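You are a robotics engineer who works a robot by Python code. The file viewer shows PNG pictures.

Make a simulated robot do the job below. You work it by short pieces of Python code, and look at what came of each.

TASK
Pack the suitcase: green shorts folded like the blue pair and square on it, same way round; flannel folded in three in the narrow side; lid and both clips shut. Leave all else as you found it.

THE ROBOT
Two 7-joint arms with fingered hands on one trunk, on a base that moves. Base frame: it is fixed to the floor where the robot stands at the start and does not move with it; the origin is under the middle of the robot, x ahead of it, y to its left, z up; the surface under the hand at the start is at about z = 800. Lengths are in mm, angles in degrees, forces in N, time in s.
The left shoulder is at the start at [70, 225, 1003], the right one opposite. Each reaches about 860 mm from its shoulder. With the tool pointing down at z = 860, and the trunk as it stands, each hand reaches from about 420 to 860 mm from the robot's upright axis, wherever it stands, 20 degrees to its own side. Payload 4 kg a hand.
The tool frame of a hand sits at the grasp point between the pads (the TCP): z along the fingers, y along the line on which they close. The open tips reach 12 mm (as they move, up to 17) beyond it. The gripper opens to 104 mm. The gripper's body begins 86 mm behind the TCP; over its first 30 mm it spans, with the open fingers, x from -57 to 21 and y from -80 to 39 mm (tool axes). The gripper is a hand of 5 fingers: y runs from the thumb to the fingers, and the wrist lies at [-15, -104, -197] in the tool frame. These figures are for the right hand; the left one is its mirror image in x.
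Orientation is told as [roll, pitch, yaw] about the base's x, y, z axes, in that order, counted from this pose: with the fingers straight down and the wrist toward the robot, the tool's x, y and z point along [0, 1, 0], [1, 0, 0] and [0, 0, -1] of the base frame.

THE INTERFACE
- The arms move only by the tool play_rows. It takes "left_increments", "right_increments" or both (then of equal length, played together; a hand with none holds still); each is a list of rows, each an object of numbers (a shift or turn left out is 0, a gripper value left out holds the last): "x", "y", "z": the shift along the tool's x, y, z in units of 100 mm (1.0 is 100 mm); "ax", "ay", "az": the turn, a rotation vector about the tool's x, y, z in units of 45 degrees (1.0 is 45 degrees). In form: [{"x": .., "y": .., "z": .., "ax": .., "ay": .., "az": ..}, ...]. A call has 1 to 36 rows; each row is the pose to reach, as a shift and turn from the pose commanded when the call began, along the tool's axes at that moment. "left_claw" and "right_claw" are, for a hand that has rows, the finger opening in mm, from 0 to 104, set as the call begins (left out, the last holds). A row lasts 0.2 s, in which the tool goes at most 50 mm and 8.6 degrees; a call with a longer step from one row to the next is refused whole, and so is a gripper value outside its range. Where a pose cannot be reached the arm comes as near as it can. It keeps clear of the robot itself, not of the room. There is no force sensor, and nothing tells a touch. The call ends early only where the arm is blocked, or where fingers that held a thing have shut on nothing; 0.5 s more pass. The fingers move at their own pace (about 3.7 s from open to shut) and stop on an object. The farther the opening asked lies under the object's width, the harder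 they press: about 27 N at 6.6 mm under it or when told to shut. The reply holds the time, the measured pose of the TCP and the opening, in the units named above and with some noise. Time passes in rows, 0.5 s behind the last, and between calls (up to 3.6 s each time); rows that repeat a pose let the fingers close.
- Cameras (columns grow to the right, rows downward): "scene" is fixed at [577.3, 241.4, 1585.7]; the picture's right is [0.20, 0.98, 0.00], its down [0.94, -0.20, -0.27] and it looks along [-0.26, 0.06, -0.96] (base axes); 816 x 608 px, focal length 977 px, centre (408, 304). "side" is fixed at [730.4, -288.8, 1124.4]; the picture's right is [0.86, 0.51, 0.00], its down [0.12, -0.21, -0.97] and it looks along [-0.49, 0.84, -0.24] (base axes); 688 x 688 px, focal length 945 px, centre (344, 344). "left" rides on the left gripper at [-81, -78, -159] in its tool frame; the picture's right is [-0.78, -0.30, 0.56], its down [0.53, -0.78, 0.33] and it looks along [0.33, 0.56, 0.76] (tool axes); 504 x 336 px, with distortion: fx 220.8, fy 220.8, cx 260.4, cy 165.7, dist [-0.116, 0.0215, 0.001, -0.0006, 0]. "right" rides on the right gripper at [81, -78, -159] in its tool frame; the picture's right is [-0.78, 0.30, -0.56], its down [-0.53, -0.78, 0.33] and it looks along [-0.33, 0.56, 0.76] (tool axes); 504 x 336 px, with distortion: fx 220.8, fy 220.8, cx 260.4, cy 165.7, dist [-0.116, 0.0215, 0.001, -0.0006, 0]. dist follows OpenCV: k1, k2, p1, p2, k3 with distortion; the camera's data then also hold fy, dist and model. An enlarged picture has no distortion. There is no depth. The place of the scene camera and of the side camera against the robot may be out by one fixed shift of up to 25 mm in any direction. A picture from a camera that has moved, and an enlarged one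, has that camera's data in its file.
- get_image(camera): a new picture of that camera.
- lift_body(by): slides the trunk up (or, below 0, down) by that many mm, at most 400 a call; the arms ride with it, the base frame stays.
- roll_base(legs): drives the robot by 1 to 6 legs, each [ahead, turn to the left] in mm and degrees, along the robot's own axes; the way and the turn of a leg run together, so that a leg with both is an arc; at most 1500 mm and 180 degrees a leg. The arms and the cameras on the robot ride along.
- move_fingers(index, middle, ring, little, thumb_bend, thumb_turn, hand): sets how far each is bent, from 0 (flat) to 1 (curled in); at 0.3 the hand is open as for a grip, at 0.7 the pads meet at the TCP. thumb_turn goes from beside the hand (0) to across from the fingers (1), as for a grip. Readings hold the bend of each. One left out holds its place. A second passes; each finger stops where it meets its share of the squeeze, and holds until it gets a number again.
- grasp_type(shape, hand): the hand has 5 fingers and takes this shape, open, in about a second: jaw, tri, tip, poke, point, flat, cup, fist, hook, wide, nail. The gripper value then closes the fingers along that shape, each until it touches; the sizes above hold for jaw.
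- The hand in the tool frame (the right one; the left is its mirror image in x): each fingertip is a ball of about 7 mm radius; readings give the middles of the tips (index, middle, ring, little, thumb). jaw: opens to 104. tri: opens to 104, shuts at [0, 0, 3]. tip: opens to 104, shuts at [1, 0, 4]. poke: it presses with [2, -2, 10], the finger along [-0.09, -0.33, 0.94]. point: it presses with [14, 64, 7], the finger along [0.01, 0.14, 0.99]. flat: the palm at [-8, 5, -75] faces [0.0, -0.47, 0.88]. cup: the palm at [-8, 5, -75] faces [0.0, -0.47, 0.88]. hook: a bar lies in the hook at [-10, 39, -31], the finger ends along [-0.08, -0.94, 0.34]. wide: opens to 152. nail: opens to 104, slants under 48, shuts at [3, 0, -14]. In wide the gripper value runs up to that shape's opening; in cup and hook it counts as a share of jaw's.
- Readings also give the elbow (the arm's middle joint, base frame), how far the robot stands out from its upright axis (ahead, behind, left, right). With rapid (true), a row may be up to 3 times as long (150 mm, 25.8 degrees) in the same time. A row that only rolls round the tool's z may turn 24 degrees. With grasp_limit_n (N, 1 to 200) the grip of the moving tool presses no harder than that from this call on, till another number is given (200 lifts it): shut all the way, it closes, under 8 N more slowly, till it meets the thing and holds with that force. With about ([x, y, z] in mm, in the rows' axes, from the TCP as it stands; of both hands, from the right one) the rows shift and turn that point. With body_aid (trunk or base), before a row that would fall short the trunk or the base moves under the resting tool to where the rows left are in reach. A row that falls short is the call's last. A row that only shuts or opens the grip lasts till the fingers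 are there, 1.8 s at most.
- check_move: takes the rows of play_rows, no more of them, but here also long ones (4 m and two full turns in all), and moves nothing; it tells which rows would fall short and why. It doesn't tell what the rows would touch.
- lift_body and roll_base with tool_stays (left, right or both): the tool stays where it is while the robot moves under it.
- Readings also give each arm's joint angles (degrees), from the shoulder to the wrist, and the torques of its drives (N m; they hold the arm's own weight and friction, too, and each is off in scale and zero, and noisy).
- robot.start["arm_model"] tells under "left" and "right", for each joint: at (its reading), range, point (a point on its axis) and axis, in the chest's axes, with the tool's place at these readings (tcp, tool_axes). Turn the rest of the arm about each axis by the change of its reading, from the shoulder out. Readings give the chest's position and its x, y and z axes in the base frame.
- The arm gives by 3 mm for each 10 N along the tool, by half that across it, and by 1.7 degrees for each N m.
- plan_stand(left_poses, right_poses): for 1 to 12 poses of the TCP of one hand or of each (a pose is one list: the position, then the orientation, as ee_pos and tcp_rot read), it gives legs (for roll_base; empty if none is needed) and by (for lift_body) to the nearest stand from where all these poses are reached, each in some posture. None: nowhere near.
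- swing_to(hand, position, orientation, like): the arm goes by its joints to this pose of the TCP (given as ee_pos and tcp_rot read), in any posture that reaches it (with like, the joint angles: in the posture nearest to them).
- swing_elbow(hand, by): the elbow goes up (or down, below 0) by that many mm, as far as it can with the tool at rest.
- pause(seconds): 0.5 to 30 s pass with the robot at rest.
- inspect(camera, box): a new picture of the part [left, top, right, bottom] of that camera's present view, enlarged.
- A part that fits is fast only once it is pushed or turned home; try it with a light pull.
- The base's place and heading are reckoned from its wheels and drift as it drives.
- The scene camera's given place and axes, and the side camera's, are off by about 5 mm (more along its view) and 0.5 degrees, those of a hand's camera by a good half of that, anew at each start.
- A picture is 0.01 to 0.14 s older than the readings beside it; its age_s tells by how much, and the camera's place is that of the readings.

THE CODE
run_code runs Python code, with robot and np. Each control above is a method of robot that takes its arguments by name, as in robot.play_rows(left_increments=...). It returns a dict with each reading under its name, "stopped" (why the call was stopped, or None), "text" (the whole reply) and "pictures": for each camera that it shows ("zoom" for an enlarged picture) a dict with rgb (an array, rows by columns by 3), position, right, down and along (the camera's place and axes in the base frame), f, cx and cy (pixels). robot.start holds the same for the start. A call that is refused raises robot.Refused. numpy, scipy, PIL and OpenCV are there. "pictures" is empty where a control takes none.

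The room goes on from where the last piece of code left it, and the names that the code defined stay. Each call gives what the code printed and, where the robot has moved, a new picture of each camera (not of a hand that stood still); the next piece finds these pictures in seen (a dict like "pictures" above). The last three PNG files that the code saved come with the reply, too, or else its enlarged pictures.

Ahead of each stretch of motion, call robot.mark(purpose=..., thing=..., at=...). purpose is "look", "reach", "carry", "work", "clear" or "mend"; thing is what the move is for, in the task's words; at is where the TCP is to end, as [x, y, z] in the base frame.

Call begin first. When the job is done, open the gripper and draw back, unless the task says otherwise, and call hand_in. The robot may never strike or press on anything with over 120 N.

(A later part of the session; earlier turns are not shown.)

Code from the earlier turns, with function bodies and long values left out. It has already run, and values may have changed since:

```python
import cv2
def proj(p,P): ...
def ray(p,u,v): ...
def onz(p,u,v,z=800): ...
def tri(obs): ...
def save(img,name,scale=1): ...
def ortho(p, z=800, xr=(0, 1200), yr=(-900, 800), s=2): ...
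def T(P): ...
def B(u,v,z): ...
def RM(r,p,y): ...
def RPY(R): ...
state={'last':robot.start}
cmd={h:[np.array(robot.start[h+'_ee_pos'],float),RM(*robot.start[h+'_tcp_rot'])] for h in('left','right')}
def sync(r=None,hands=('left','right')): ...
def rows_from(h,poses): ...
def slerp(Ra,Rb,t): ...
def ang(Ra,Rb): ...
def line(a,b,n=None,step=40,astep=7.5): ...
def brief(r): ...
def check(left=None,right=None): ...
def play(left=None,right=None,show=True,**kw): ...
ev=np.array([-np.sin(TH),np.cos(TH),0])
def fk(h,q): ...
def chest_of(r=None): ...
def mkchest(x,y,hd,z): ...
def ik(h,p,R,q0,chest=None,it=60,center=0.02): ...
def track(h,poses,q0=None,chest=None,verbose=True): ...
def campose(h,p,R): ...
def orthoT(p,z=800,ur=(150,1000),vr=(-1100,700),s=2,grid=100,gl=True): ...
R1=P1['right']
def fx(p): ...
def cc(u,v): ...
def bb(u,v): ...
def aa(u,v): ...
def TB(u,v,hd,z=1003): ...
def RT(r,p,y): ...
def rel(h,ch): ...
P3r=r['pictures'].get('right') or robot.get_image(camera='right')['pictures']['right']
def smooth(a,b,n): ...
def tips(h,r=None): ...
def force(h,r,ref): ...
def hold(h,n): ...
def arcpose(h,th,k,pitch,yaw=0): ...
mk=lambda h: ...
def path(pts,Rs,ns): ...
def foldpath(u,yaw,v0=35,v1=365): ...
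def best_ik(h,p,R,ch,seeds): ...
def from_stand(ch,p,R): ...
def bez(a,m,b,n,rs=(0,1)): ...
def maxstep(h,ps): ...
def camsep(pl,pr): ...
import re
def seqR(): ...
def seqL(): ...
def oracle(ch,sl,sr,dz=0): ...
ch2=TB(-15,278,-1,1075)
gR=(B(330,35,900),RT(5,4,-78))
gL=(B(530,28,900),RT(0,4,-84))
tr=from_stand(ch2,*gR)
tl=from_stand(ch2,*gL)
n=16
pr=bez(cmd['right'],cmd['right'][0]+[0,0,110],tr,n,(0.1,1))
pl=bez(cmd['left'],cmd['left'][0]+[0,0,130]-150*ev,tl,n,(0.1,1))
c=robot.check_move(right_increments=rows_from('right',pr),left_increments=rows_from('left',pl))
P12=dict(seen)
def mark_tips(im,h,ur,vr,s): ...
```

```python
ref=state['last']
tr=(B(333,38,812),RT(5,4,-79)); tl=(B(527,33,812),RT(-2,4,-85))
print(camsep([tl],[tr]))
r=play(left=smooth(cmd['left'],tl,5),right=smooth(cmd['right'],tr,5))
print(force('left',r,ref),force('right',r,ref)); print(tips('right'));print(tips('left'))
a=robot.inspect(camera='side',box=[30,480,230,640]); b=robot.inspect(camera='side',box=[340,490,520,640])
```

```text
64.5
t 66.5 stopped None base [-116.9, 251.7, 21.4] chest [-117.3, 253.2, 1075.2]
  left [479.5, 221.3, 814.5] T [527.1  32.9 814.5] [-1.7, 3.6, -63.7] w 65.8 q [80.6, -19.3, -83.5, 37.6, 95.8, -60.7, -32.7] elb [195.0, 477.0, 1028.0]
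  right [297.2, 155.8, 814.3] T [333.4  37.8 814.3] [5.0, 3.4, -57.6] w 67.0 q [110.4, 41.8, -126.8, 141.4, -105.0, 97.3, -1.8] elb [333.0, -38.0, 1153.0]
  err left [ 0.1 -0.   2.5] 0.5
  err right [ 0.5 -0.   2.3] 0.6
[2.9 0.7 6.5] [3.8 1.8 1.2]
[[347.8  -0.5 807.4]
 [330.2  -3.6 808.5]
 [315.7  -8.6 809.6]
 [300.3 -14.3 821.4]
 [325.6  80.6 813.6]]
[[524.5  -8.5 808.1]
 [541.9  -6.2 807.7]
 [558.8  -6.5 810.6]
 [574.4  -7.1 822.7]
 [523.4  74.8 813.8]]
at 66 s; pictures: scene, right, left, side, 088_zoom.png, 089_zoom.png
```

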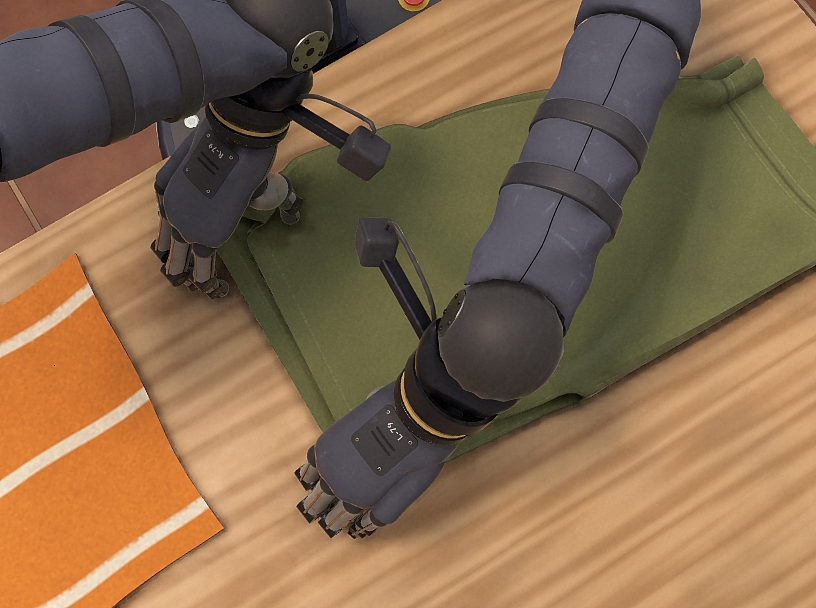

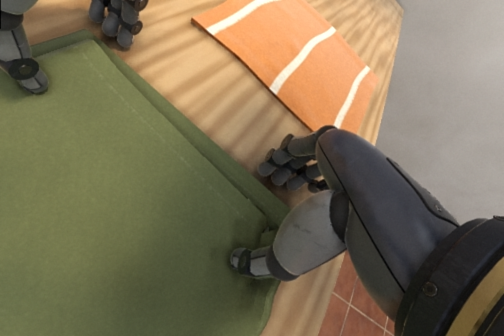

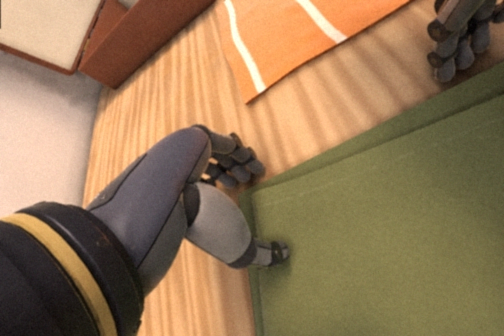

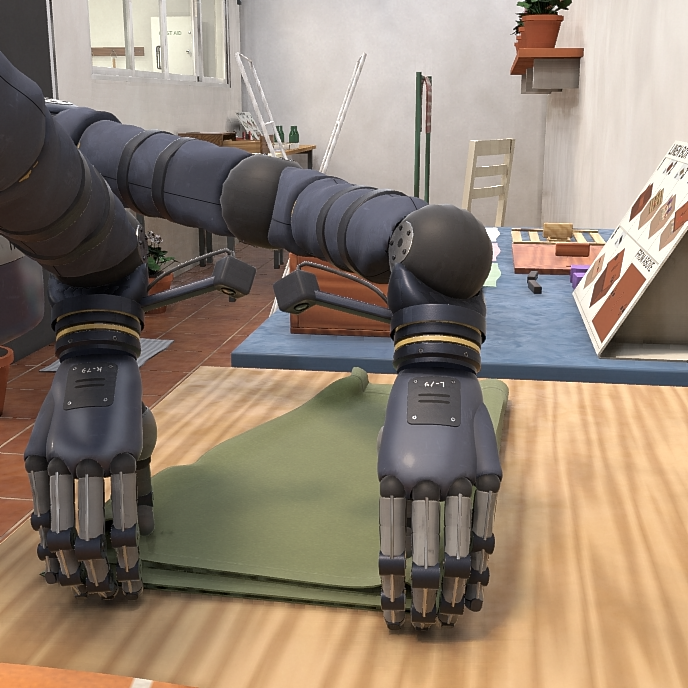

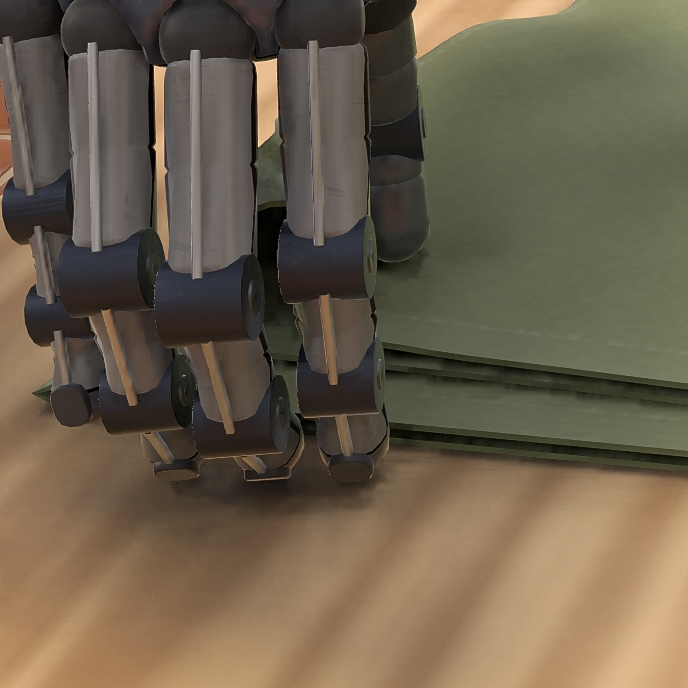

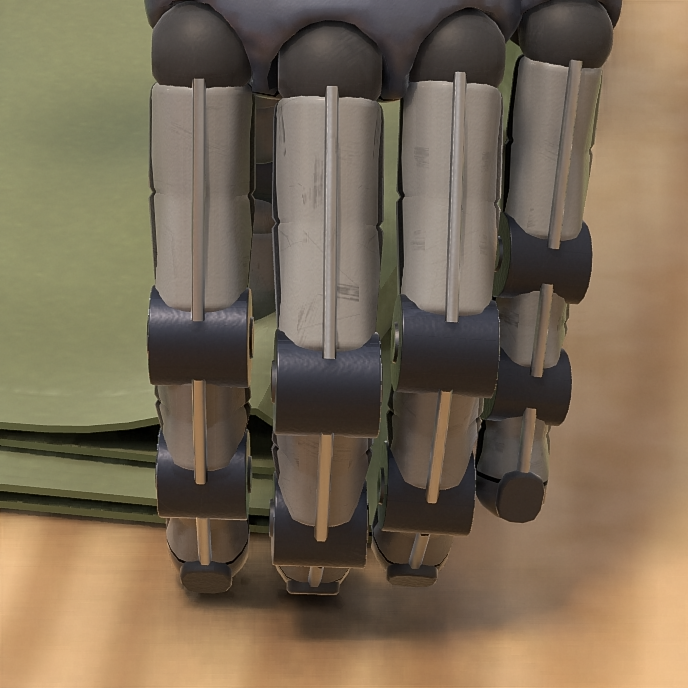

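```python
def gather(h,d,n,extra=3,dz=0):
    p,R=cmd[h]; y=R[:,1].copy(); y[2]=0; y/=np.linalg.norm(y)
    return [(p-y*d*min(1,i/n)+np.array([0,0,dz])*min(1,i/n),R) for i in range(1,n+extra+1)]
robot.mark(purpose='work',thing='green shorts',at=B(328,65,812).tolist())
r=play(left=gather('left',27,12,1),right=gather('right',27,12,1),left_claw=0,right_claw=0)
print(r['left_fingertips'],r['right_fingertips']); print(tips('right'));print(tips('left'))
a=robot.inspect(camera='side',box=[30,480,230,640]); b=robot.inspect(camera='side',box=[340,490,520,640]); c=robot.inspect(camera='left',box=[200,120,380,290])
```

```text
t 69.6 stopped None base [-116.9, 251.7, 21.4] chest [-117.2, 252.4, 1075.3]
  left [467.2, 243.9, 814.9] T [523.8  58.4 814.9] [-1.9, 4.0, -63.8] w 0.0 q [80.9, -12.7, -85.1, 47.7, 95.8, -60.2, -28.8] elb [194.0, 515.0, 1027.0]
  right [283.2, 177.8, 814.5] T [328.3  63.4 814.5] [5.1, 3.7, -57.7] w 1.4 q [108.3, 36.2, -123.5, 140.7, -101.7, 97.9, 3.1] elb [343.0, -6.0, 1152.0]
  err left [-0.3 -1.7  2.9] 0.1
  err right [ 0.9 -0.9  2.5] 0.3
[[-6.8, 4.2, 4.4], [11.1, 7.9, 5.2], [27.8, 0.0, 0.6], [43.5, 2.1, -12.4], [0.1, -13.8, 4.1]] [[6.3, 2.9, 4.4], [-10.8, 13.1, 5.2], [-27.2, 1.3, 1.1], [-42.0, 1.0, -11.9], [0.8, -16.3, 3.5]]
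[[335.4  62.  810.5]
 [320.7  48.9 807.5]
 [302.   57.1 810.9]
 [286.5  53.6 822.5]
 [326.2  79.7 812.1]]
[[517.2  54.  810.4]
 [535.3  51.9 808.8]
 [551.4  61.  813.4]
 [567.8  59.4 825.7]
 [522.5  72.4 811.8]]
at 70 s; pictures: scene, right, left, side, 092_zoom.png, 093_zoom.png, 094_zoom.png
```

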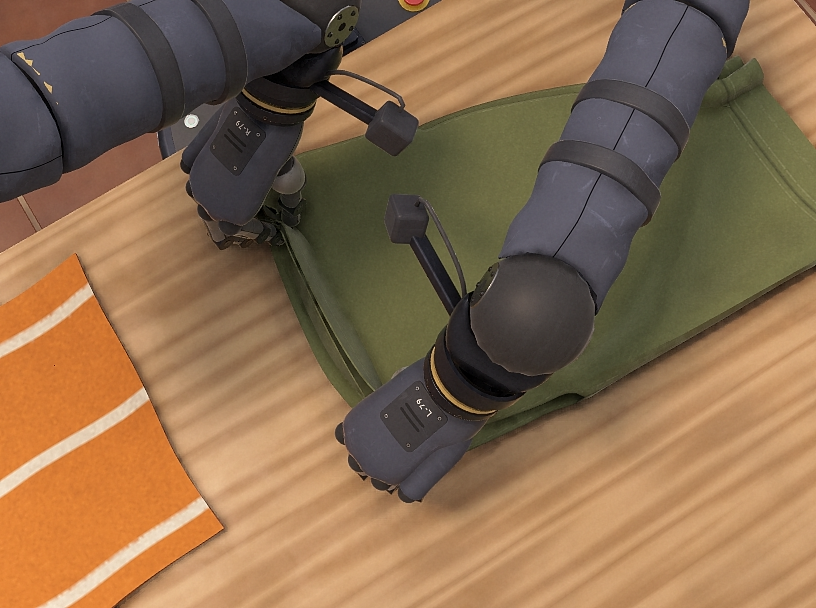

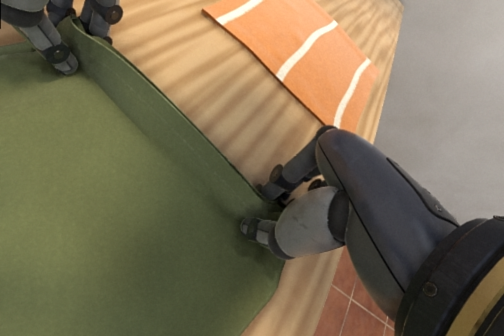

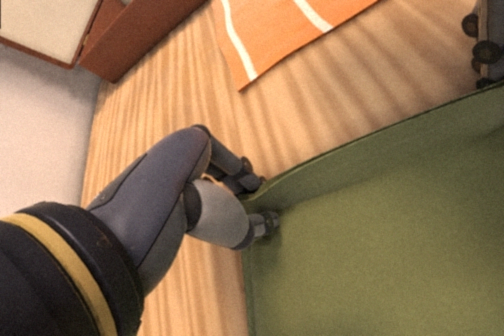

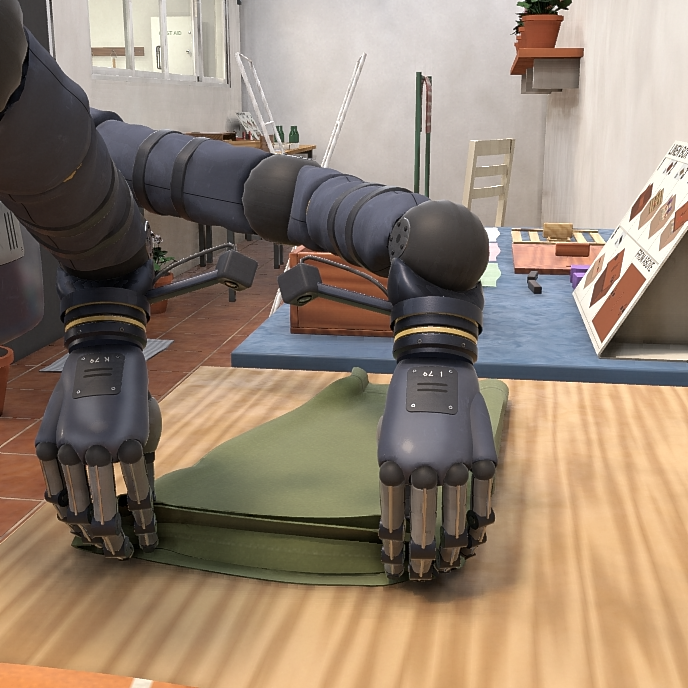

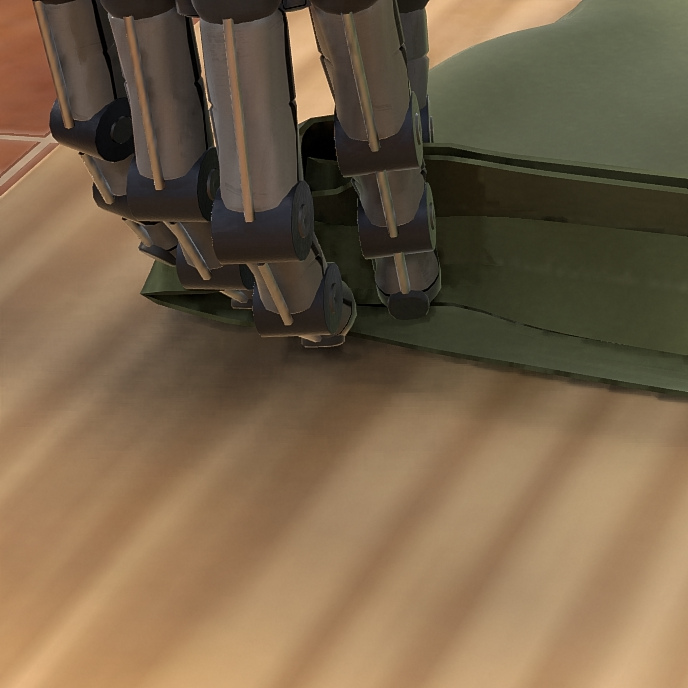

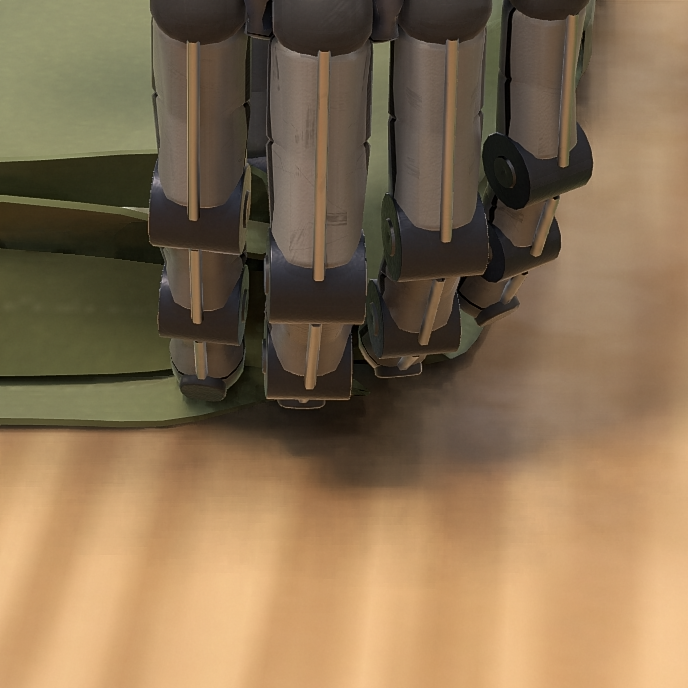

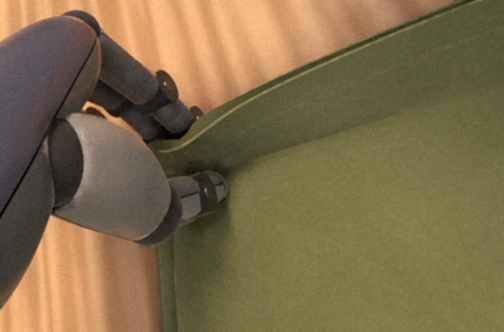

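```python
pr=path([cmd['right'][0],B(329,78,835),B(333,190,942),B(335,215,950)],[cmd['right'][1],RT(5,3,-79),RT(5,0,-76),RT(5,0,-75)],[2,5,2])
pl=path([cmd['left'][0],B(525,73,835),B(529,182,939),B(531,206,947)],[cmd['left'][1],RT(-2,3,-85),RT(-3,0,-88),RT(-3,0,-89)],[2,5,2])
print(camsep(pl,pr))
r=play(left=pl,right=pr)
```

```text
66.7
t 72.1 stopped None base [-116.9, 251.7, 21.4] chest [-116.6, 253.7, 1074.7]
  left [419.6, 385.0, 947.1] T [530.4 207.2 947.1] [-2.7, -0.2, -67.6] w 0.0 q [89.1, 13.6, -75.7, 72.9, 105.5, -72.0, -30.0] elb [151.0, 659.0, 1074.0]
  right [234.1, 322.6, 950.0] T [334.9 216.1 950. ] [4.8, -0.3, -53.9] w 0.0 q [125.9, 7.9, -104.7, 121.5, -67.4, 102.8, -0.2] elb [291.0, 140.0, 1264.0]
  err left [-1.   0.9  0.1] 0.4
  err right [-0.5  1.   0. ] 0.4
at 72 s; pictures: scene, right, left, side
```

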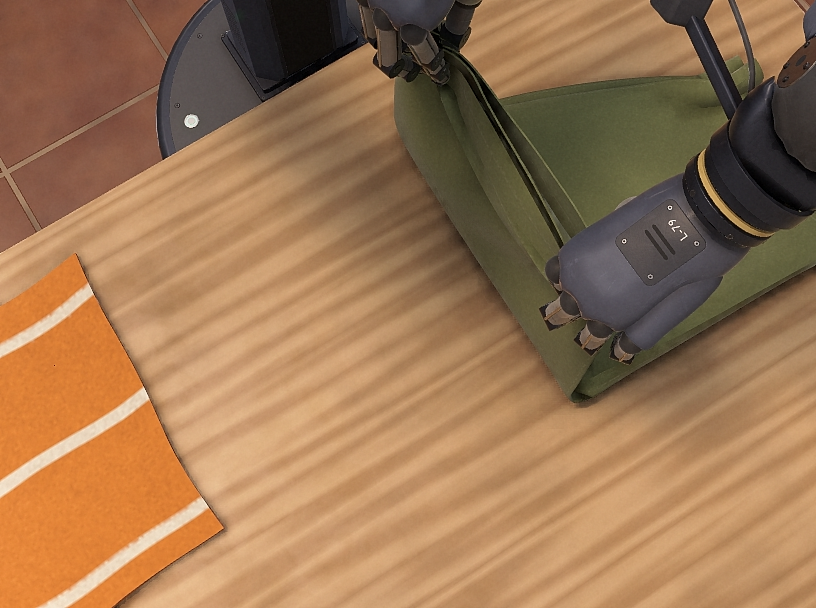

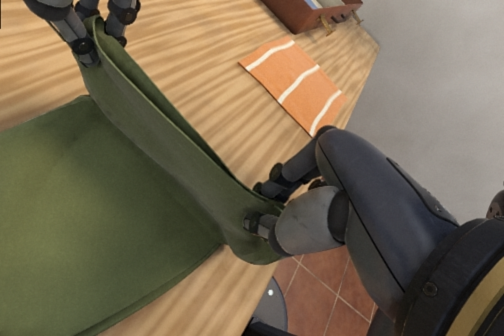

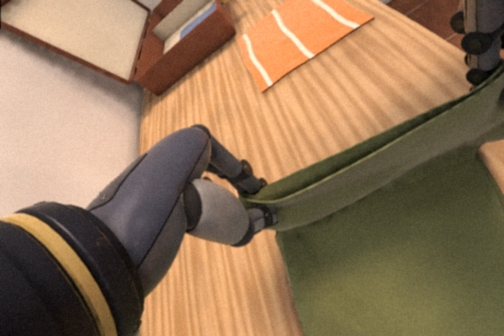

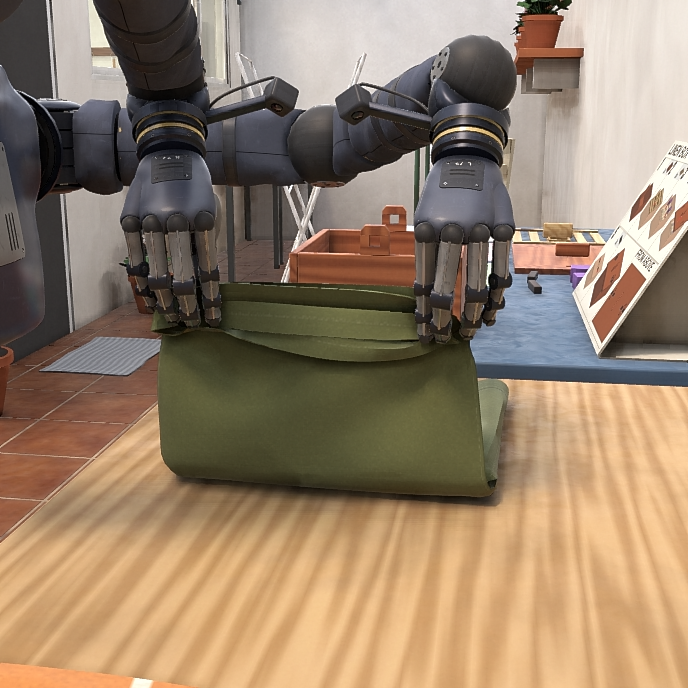

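```python
pr=path([cmd['right'][0],B(336,235,935),B(342,352,843)],[cmd['right'][1],RT(5,0,-74),RT(5,0,-64)],[2,6])
pl=path([cmd['left'][0],B(532,226,932),B(539,341,843)],[cmd['left'][1],RT(-3,0,-89),RT(-3,-3,-90)],[2,6])
c=robot.check_move(right_increments=rows_from('right',pr),left_increments=rows_from('left',pl)); print(c['text'][:300])
if 'short' not in c['text']:
    robot.mark(purpose='work',thing='green shorts',at=pr[-1][0].tolist())
    r=play(left=pl,right=pr)
```

```text
every row is in reach
left fingertips at the last pose, as now bent (base frame): [[375.0, 507.0, 839.0], [388.0, 513.0, 839.0], [405.0, 524.0, 841.0], [420.0, 528.0, 853.0], [373.0, 524.0, 840.0]]
right fingertips at the last pose, as now bent (base frame): [[199.0, 456.0, 840.0], [188.0, 442.0, 83
t 74.5 stopped None base [-116.9, 251.7, 21.4] chest [-116.3, 253.3, 1074.3]
  left [377.7, 513.8, 842.7] T [537.9 342.4 842.7] [-3.0, -2.8, -69.0] w 0.0 q [76.2, 32.9, -75.2, 80.8, 108.1, -68.9, -47.8] elb [72.0, 741.0, 1011.0]
  right [191.8, 452.6, 842.8] T [342.5 352.6 842.8] [5.2, -0.2, -42.9] w 0.0 q [99.8, -14.0, -102.8, 101.1, -89.7, 110.5, -1.5] elb [285.0, 272.0, 1124.0]
  err left [-1.5  1.  -0.3] 0.3
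  err right [ 0.2  0.7 -0.2] 0.3
at 75 s; pictures: scene, right, left, side
```

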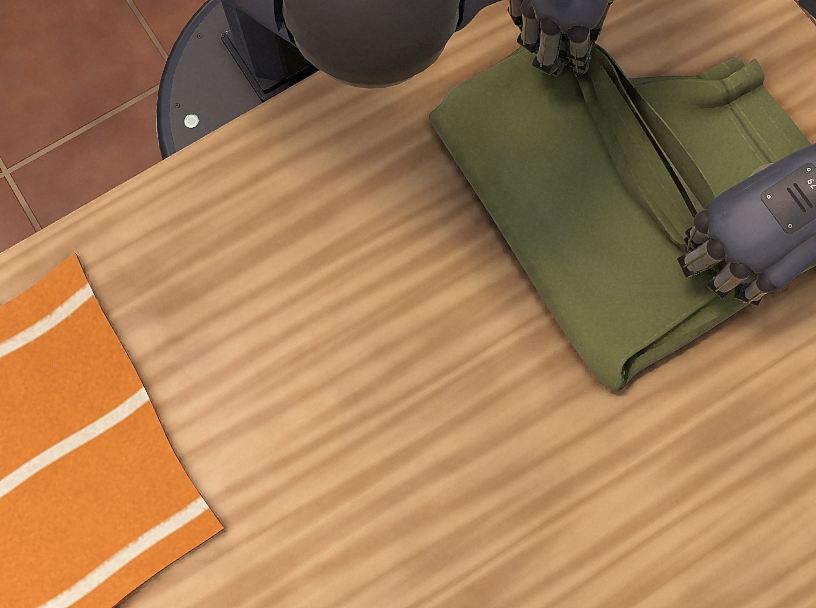

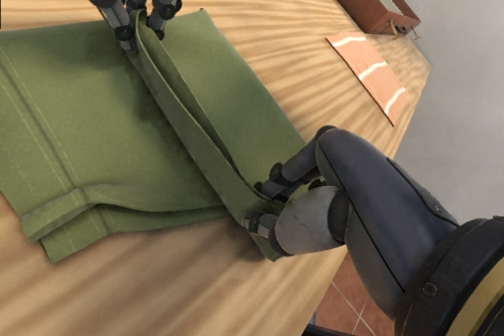

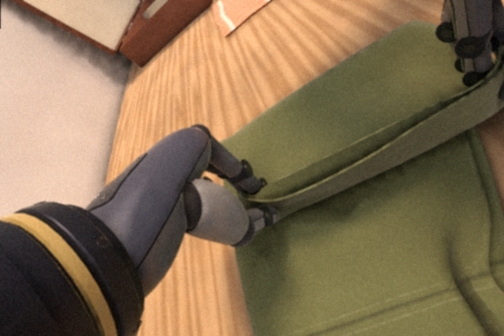

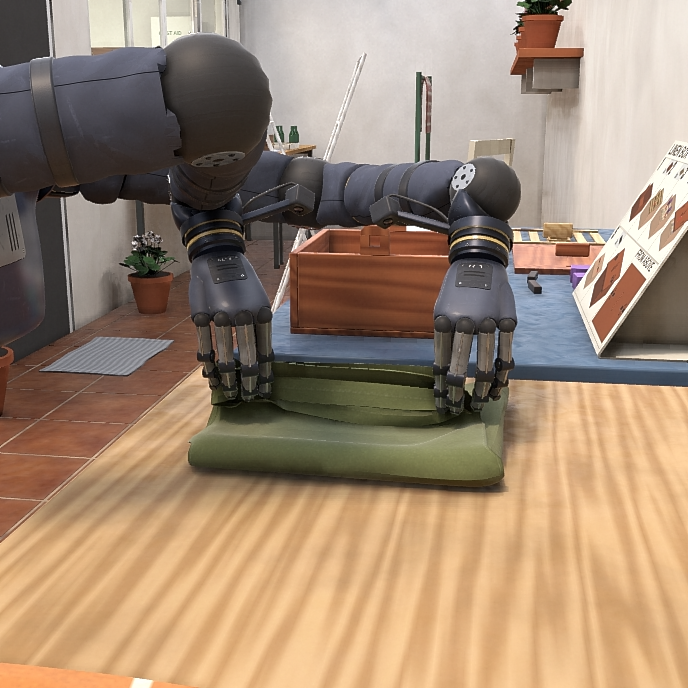

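```python
pr=path([cmd['right'][0],B(343,360,839),B(347,412,834),B(350,414,870)],[cmd['right'][1],RT(5,1,-62),RT(5,3,-52),RT(5,3,-52)],[4,5,2])
pl=path([cmd['left'][0],B(539,349,842),B(542,415,841),B(542,420,875)],[cmd['left'][1],RT(-3,0,-90),RT(-3,3,-90),RT(-3,3,-90)],[4,5,2])
c=robot.check_move(right_increments=rows_from('right',pr),left_increments=rows_from('left',pl)); print(c['text'][:300])
if 'short' not in c['text']:
    robot.mark(purpose='clear',thing='green shorts',at=pr[-1][0].tolist())
    r=play(left=pl,right=pr,left_claw=76,right_claw=76)
```

```text
every row is in reach
left fingertips at the last pose, as now bent (base frame): [[349.0, 582.0, 870.0], [362.0, 588.0, 871.0], [379.0, 599.0, 873.0], [395.0, 602.0, 885.0], [347.0, 599.0, 873.0]]
right fingertips at the last pose, as now bent (base frame): [[183.0, 518.0, 866.0], [175.0, 502.0, 86
t 77.9 stopped None base [-116.9, 251.7, 21.4] chest [-116.3, 253.4, 1075.8]
  left [353.4, 588.1, 875.1] T [542.2 420.5 875.1] [-3.3, 3.0, -68.9] w 74.5 q [80.3, 39.2, -74.3, 80.4, 109.0, -78.3, -50.1] elb [46.0, 764.0, 1036.0]
  right [176.3, 512.9, 870.3] T [349.8 414.4 870.3] [4.8, 3.0, -30.8] w 76.0 q [97.8, -18.4, -95.9, 93.4, -97.5, 112.5, -17.3] elb [270.0, 292.0, 1116.0]
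  err left [-0.   0.5  0.1] 0.3
  err right [-0.3  0.3  0.3] 0.2
at 78 s; pictures: scene, right, left, side
```

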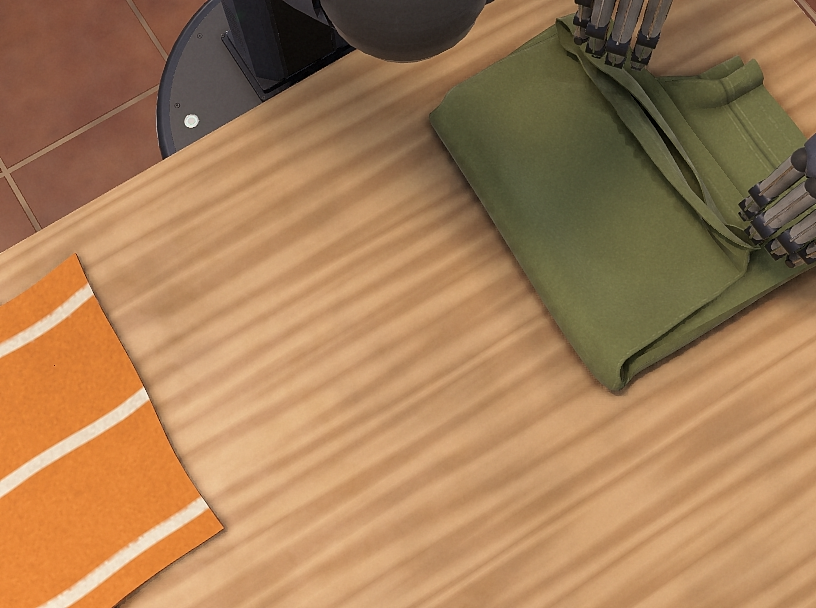

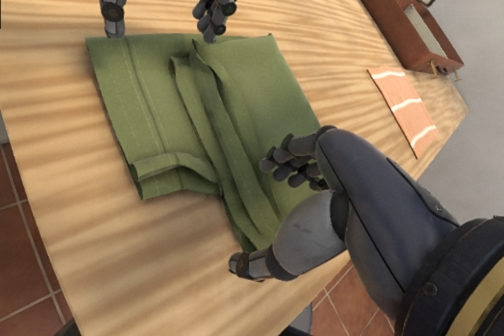

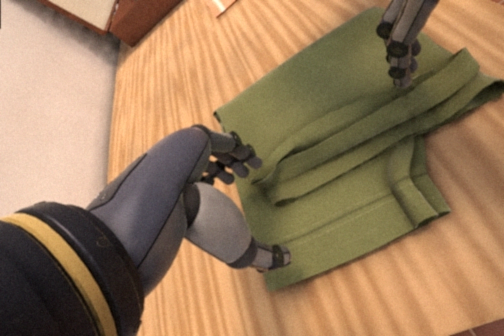

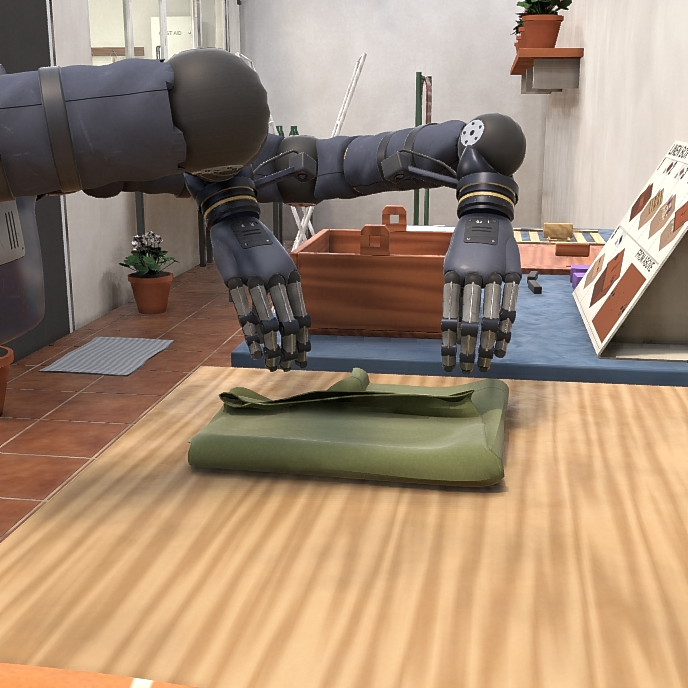

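```python
P13=dict(seen); S13=fx(P13['scene'])
save(orthoT(S13,818,(250,650),(130,530),0.45,50),'a.png')
b=robot.inspect(camera='right',box=[70,10,340,270])['pictures']['zoom']; save(b['rgb'],'b.png',2.4)
c=robot.inspect(camera='side',box=[170,340,530,520])['pictures']['zoom']; save(c['rgb'],'c.png',1.5)
print('fold ends scene',T(onz(S13,430,117,815)),T(onz(S13,618,394,812)))
print('fold far end',T(tri([(P13['right'],273,35),(P13['left'],214,111)])[0]),'waist far',T(tri([(P13['right'],86,39),(P13['left'],272,293)])[0]))
print('near fold',T(onz(P13['left'],374,7,818)))
```

```text
fold ends scene [320.9 225.4 815. ] [604.1 218.6 812. ]
fold far end [585.1 220.7 831.6] waist far [592.8 486.4 819.4]
near fold [315.3 230.  818. ]
at 79 s; pictures: a.png, b.png, c.png
```

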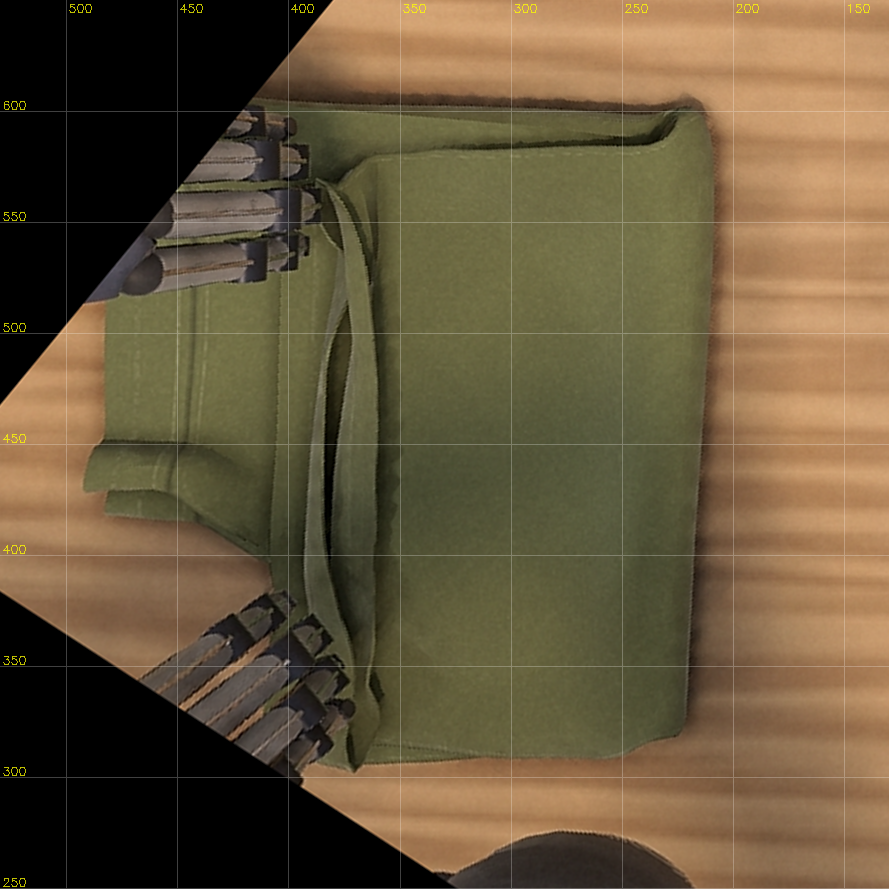

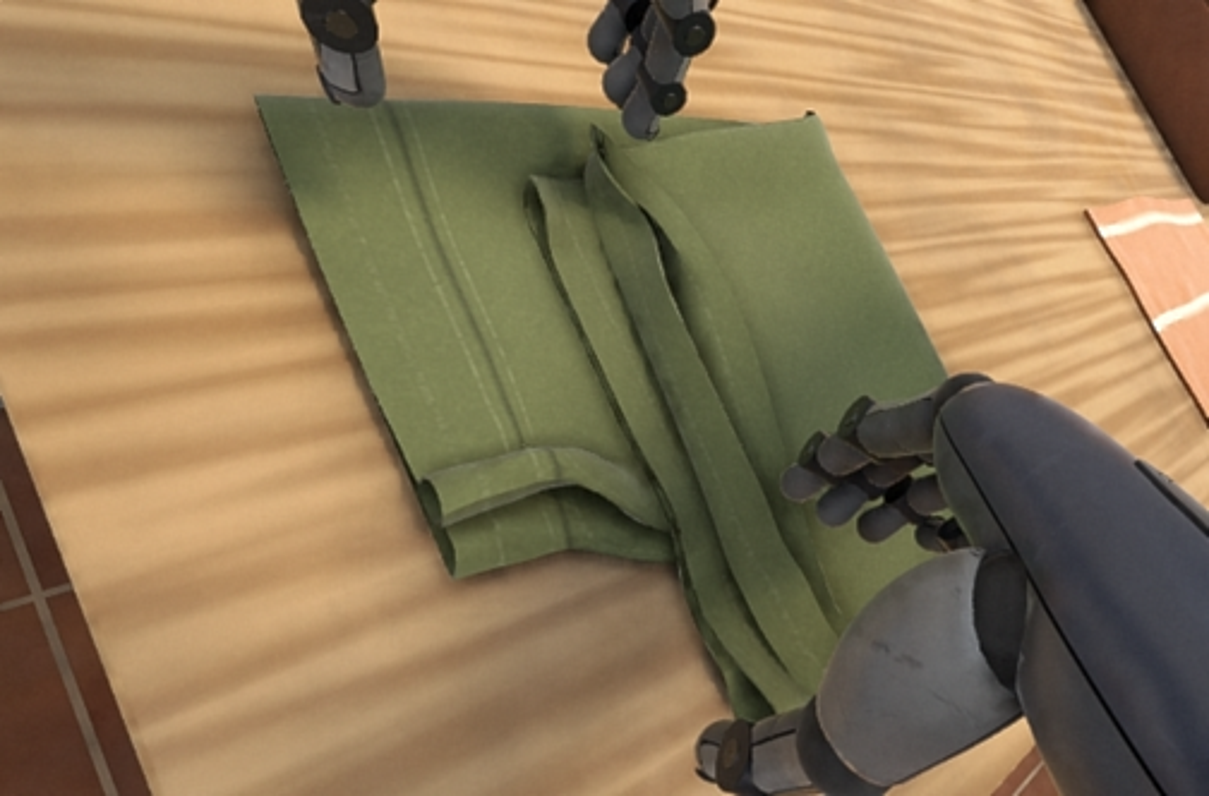

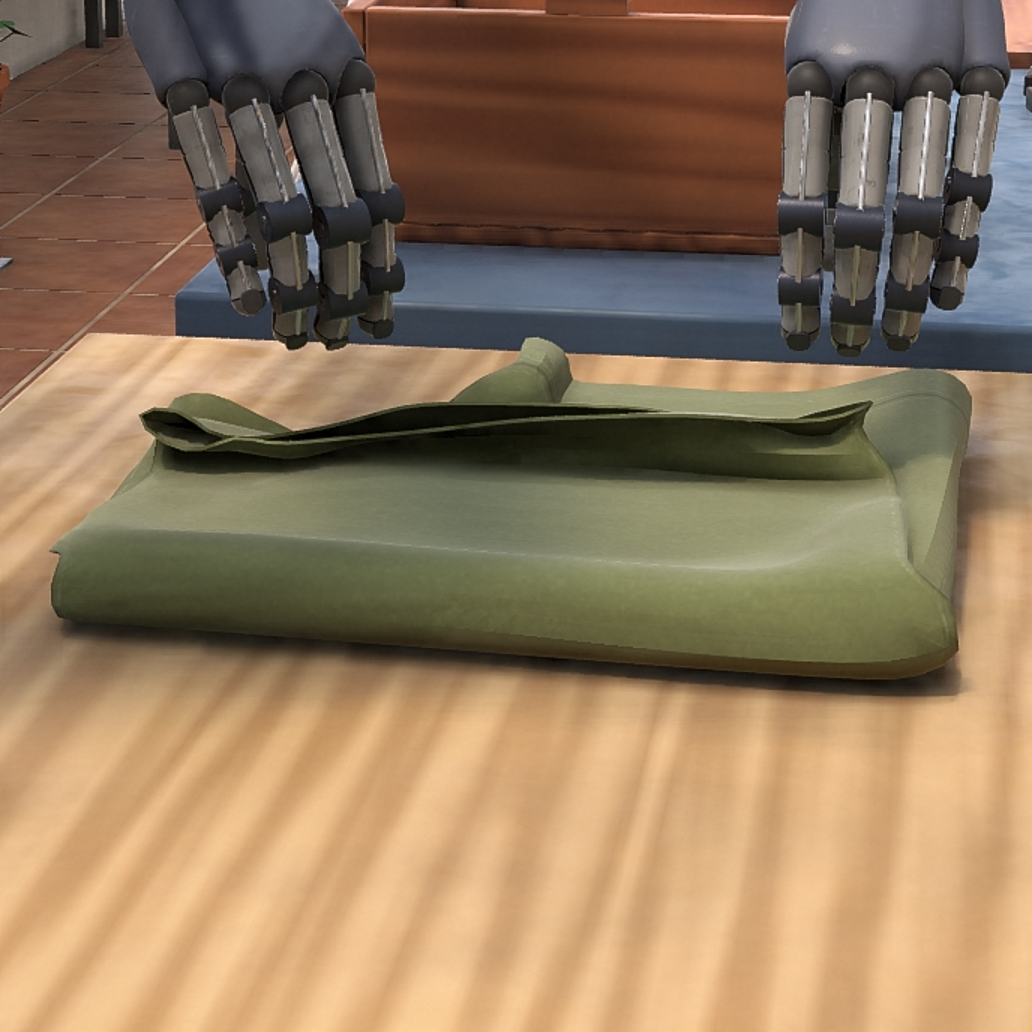

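```python
print('table corner',T(onz(P12['right'],392,29,800)),T(onz(P13['right'],430,65,800)),T(onz(R1,333,254,800)))
save(orthoT(P3r,800,(150,1000),(-1300,-200),1.25,50),'a.png')
tr=(B(352,243,868),RT(5,11,-83)); tl=(B(553,236,868),RT(-2,11,-89))
pr=bez(cmd['right'],B(350,330,885),tr,7); pl=bez(cmd['left'],B(548,330,888),tl,7)
print(camsep(pl,pr),maxstep('right',pr))
dn=lambda t:[(t[0]-[0,0,52],t[1])]
c=robot.check_move(right_increments=rows_from('right',pr+dn(tr)),left_increments=rows_from('left',pl+dn(tl))); print(c['text'][:300])
if 'short' not in c['text']:
    robot.mark(purpose='reach',thing='green shorts',at=B(352,243,818).tolist())
    r=play(left=pl,right=pr,left_claw=66,right_claw=66); print(tips('right'));print(tips('left'))
```

```text
table corner [  231.2 -1091.    800. ] [ 529.9 -845.3  800. ] [  228.7 -1075.    800. ]
65.9 (np.float64(25.2), np.float64(4.6))
every row is in reach
left fingertips at the last pose, as now bent (base frame): [[441.0, 379.0, 804.0], [457.0, 384.0, 803.0], [473.0, 390.0, 806.0], [488.0, 394.0, 820.0], [413.0, 463.0, 822.0]]
right fingertips at the last pose, as now bent (base frame): [[266.0, 319.0, 804.0], [251.0, 312.0, 80
t 80.5 stopped None base [-116.9, 251.7, 21.4] chest [-116.7, 253.9, 1074.9]
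  left [430.1, 421.0, 868.3] T [553.2 237.  868.3] [-2.2, 11.0, -67.9] w 66.1 q [86.0, 10.6, -81.7, 66.0, 99.6, -74.8, -34.6] elb [159.0, 644.0, 1055.0]
  right [239.8, 354.0, 868.6] T [351.6 243.3 868.6] [5.1, 11.1, -61.7] w 66.7 q [105.1, 11.1, -101.9, 118.9, -81.7, 101.5, 9.9] elb [342.0, 140.0, 1156.0]
  err left [-0.1  1.   0.3] 0.2
  err right [-0.5  0.2  0.6] 0.2
[[362.7 205.8 856.8]
 [345.4 203.5 856.6]
 [328.7 200.  858.6]
 [313.9 194.6 868.3]
 [346.3 284.2 873.4]]
[[547.7 198.6 856.8]
 [564.7 198.8 855.7]
 [582.7 198.  859.7]
 [597.1 193.4 870.7]
 [551.8 277.5 873.2]]
at 81 s; pictures: scene, right, left, side, a.png
```

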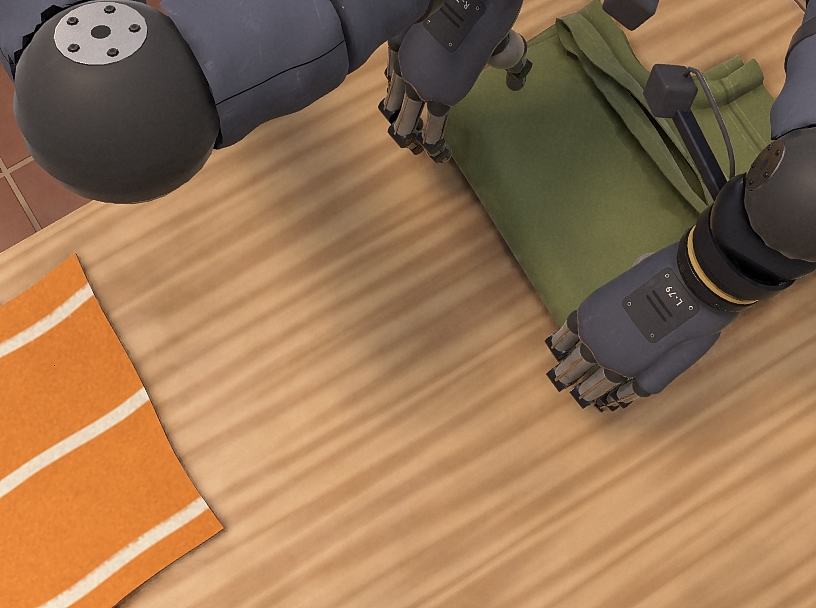

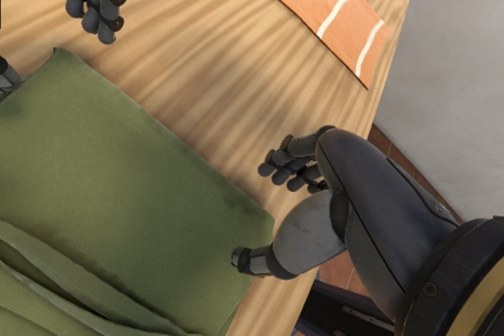

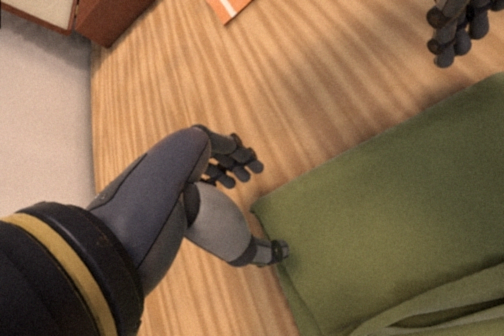

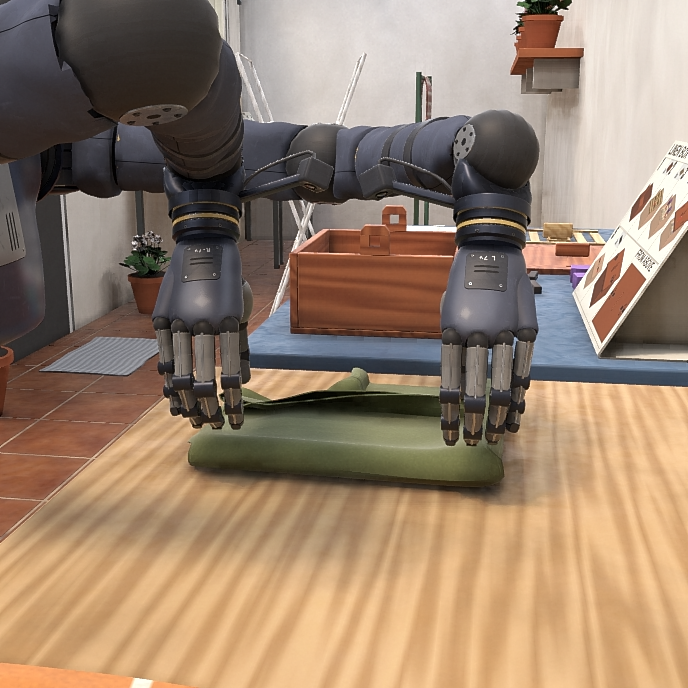

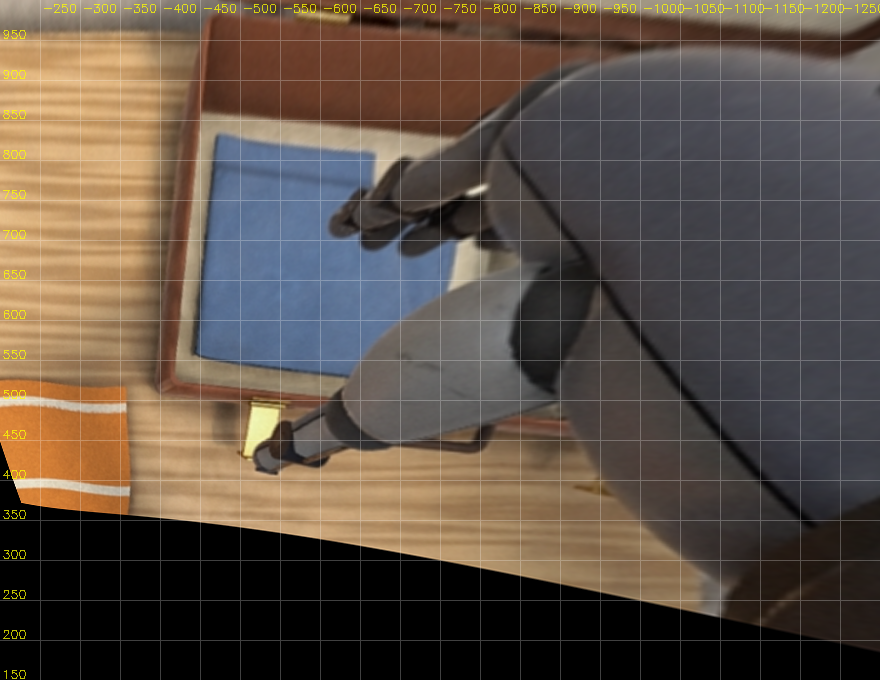

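```python
P14=dict(seen)
print('wall',T(onz(R1,257,323,0)),T(onz(P14['right'],375,124,0)),T(onz(P14['right'],420,178,0)))
for nm,k in(('a.png','right'),('b.png','left')):
    im=orthoT(P14[k],820,(260,640),(120,420),0.6,50); mark_tips(im,'left',(260,640),(120,420),0.6); mark_tips(im,'right',(260,640),(120,420),0.6); save(im,nm)
```

```text
wall [ -215.7 -1118.9     0. ] [ -461.6 -1136.2     0. ] [-1134.5 -1084.9     0. ]
at 81 s; pictures: a.png, b.png
```

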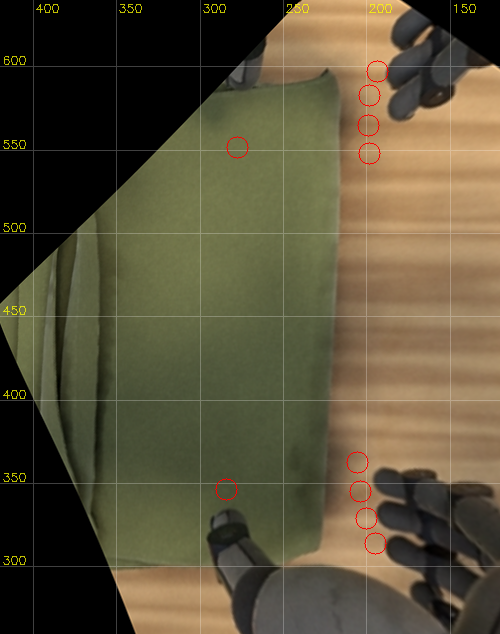

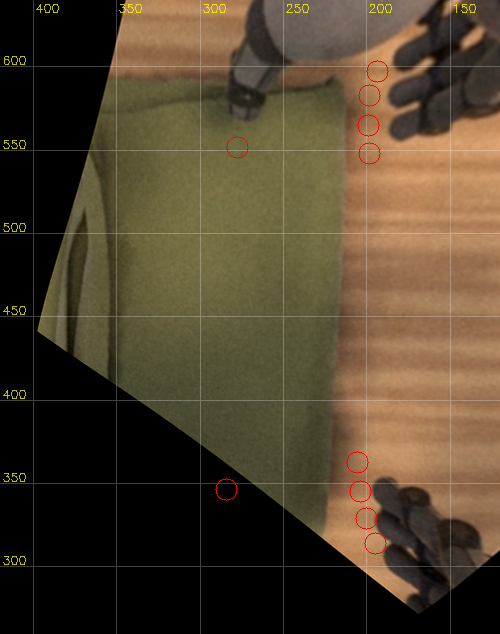

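```python
ref=state['last']
tr=(B(351,243,817.5),RT(5,11,-83)); tl=(B(550,235,817.5),RT(-2,11,-89))
r=play(left=smooth(cmd['left'],tl,4),right=smooth(cmd['right'],tr,4))
print(tips('right')[:,2],tips('left')[:,2])
robot.mark(purpose='work',thing='green shorts',at=B(348,268,818).tolist())
r=play(left=gather('left',24,11,2,-1),right=gather('right',24,11,2,-1),left_claw=0,right_claw=0)
print(r['left_fingertips'],r['right_fingertips']); print(tips('right'));print(tips('left'))
a=robot.inspect(camera='side',box=[150,370,350,520]); b=robot.inspect(camera='side',box=[380,370,560,520]); c=robot.inspect(camera='left',box=[200,120,380,290])
```

```text
t 81.8 stopped None base [-116.9, 251.7, 21.4] chest [-117.0, 252.7, 1075.1]
  left [427.8, 417.8, 818.8] T [549.9 234.8 818.8] [-2.1, 10.8, -67.9] w 65.8 q [81.1, 10.8, -82.9, 66.4, 96.5, -70.9, -35.8] elb [156.0, 644.0, 1027.0]
  right [239.7, 353.2, 818.9] T [351.2 242.6 818.9] [5.2, 10.8, -61.6] w 66.4 q [100.0, 9.5, -107.1, 118.1, -88.2, 98.3, 11.6] elb [345.0, 151.0, 1126.0]
  err left [ 0.  -0.2  1.3] 0.2
  err right [ 0.3 -0.3  1.4] 0.3
[807.3 807.5 809.1 818.7 823.5] [807.4 807.7 810.4 821.5 823.6]
t 84.9 stopped None base [-116.9, 251.7, 21.4] chest [-117.2, 252.6, 1075.6]
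  left [418.0, 439.3, 819.4] T [548.6 258.4 819.4] [-2.1, 10.9, -68.0] w 3.2 q [81.3, 14.5, -83.3, 69.5, 97.4, -71.0, -36.4] elb [145.0, 663.0, 1029.0]
  right [227.7, 374.4, 818.4] T [347.7 266.7 818.4] [5.2, 11.2, -61.6] w 0.9 q [99.2, 5.5, -106.2, 115.1, -87.4, 98.6, 12.8] elb [338.9, 174.0, 1123.0]
  err left [-0.7 -0.9  2.9] 0.2
  err right [-0.3 -0.2  1.9] 0.3
[[-5.8, 6.8, 3.3], [10.3, 3.3, 3.8], [28.1, 1.5, 0.7], [42.9, 2.2, -12.6], [-1.0, -15.5, 3.4]] [[5.7, 5.2, 4.9], [-11.0, 5.6, 4.6], [-28.4, 0.9, 1.1], [-42.6, 1.8, -11.4], [2.2, -15.4, 3.8]]
[[354.3 263.3 813.1]
 [337.8 261.  811.8]
 [319.7 263.  814.6]
 [305.  258.1 825.4]
 [348.2 282.7 817.9]]
[[542.7 252.2 815.1]
 [558.8 256.1 814.7]
 [576.6 257.7 817.4]
 [592.  254.8 829.8]
 [547.2 274.2 819. ]]
at 85 s; pictures: scene, right, left, side, 111_zoom.png, 112_zoom.png, 113_zoom.png
```

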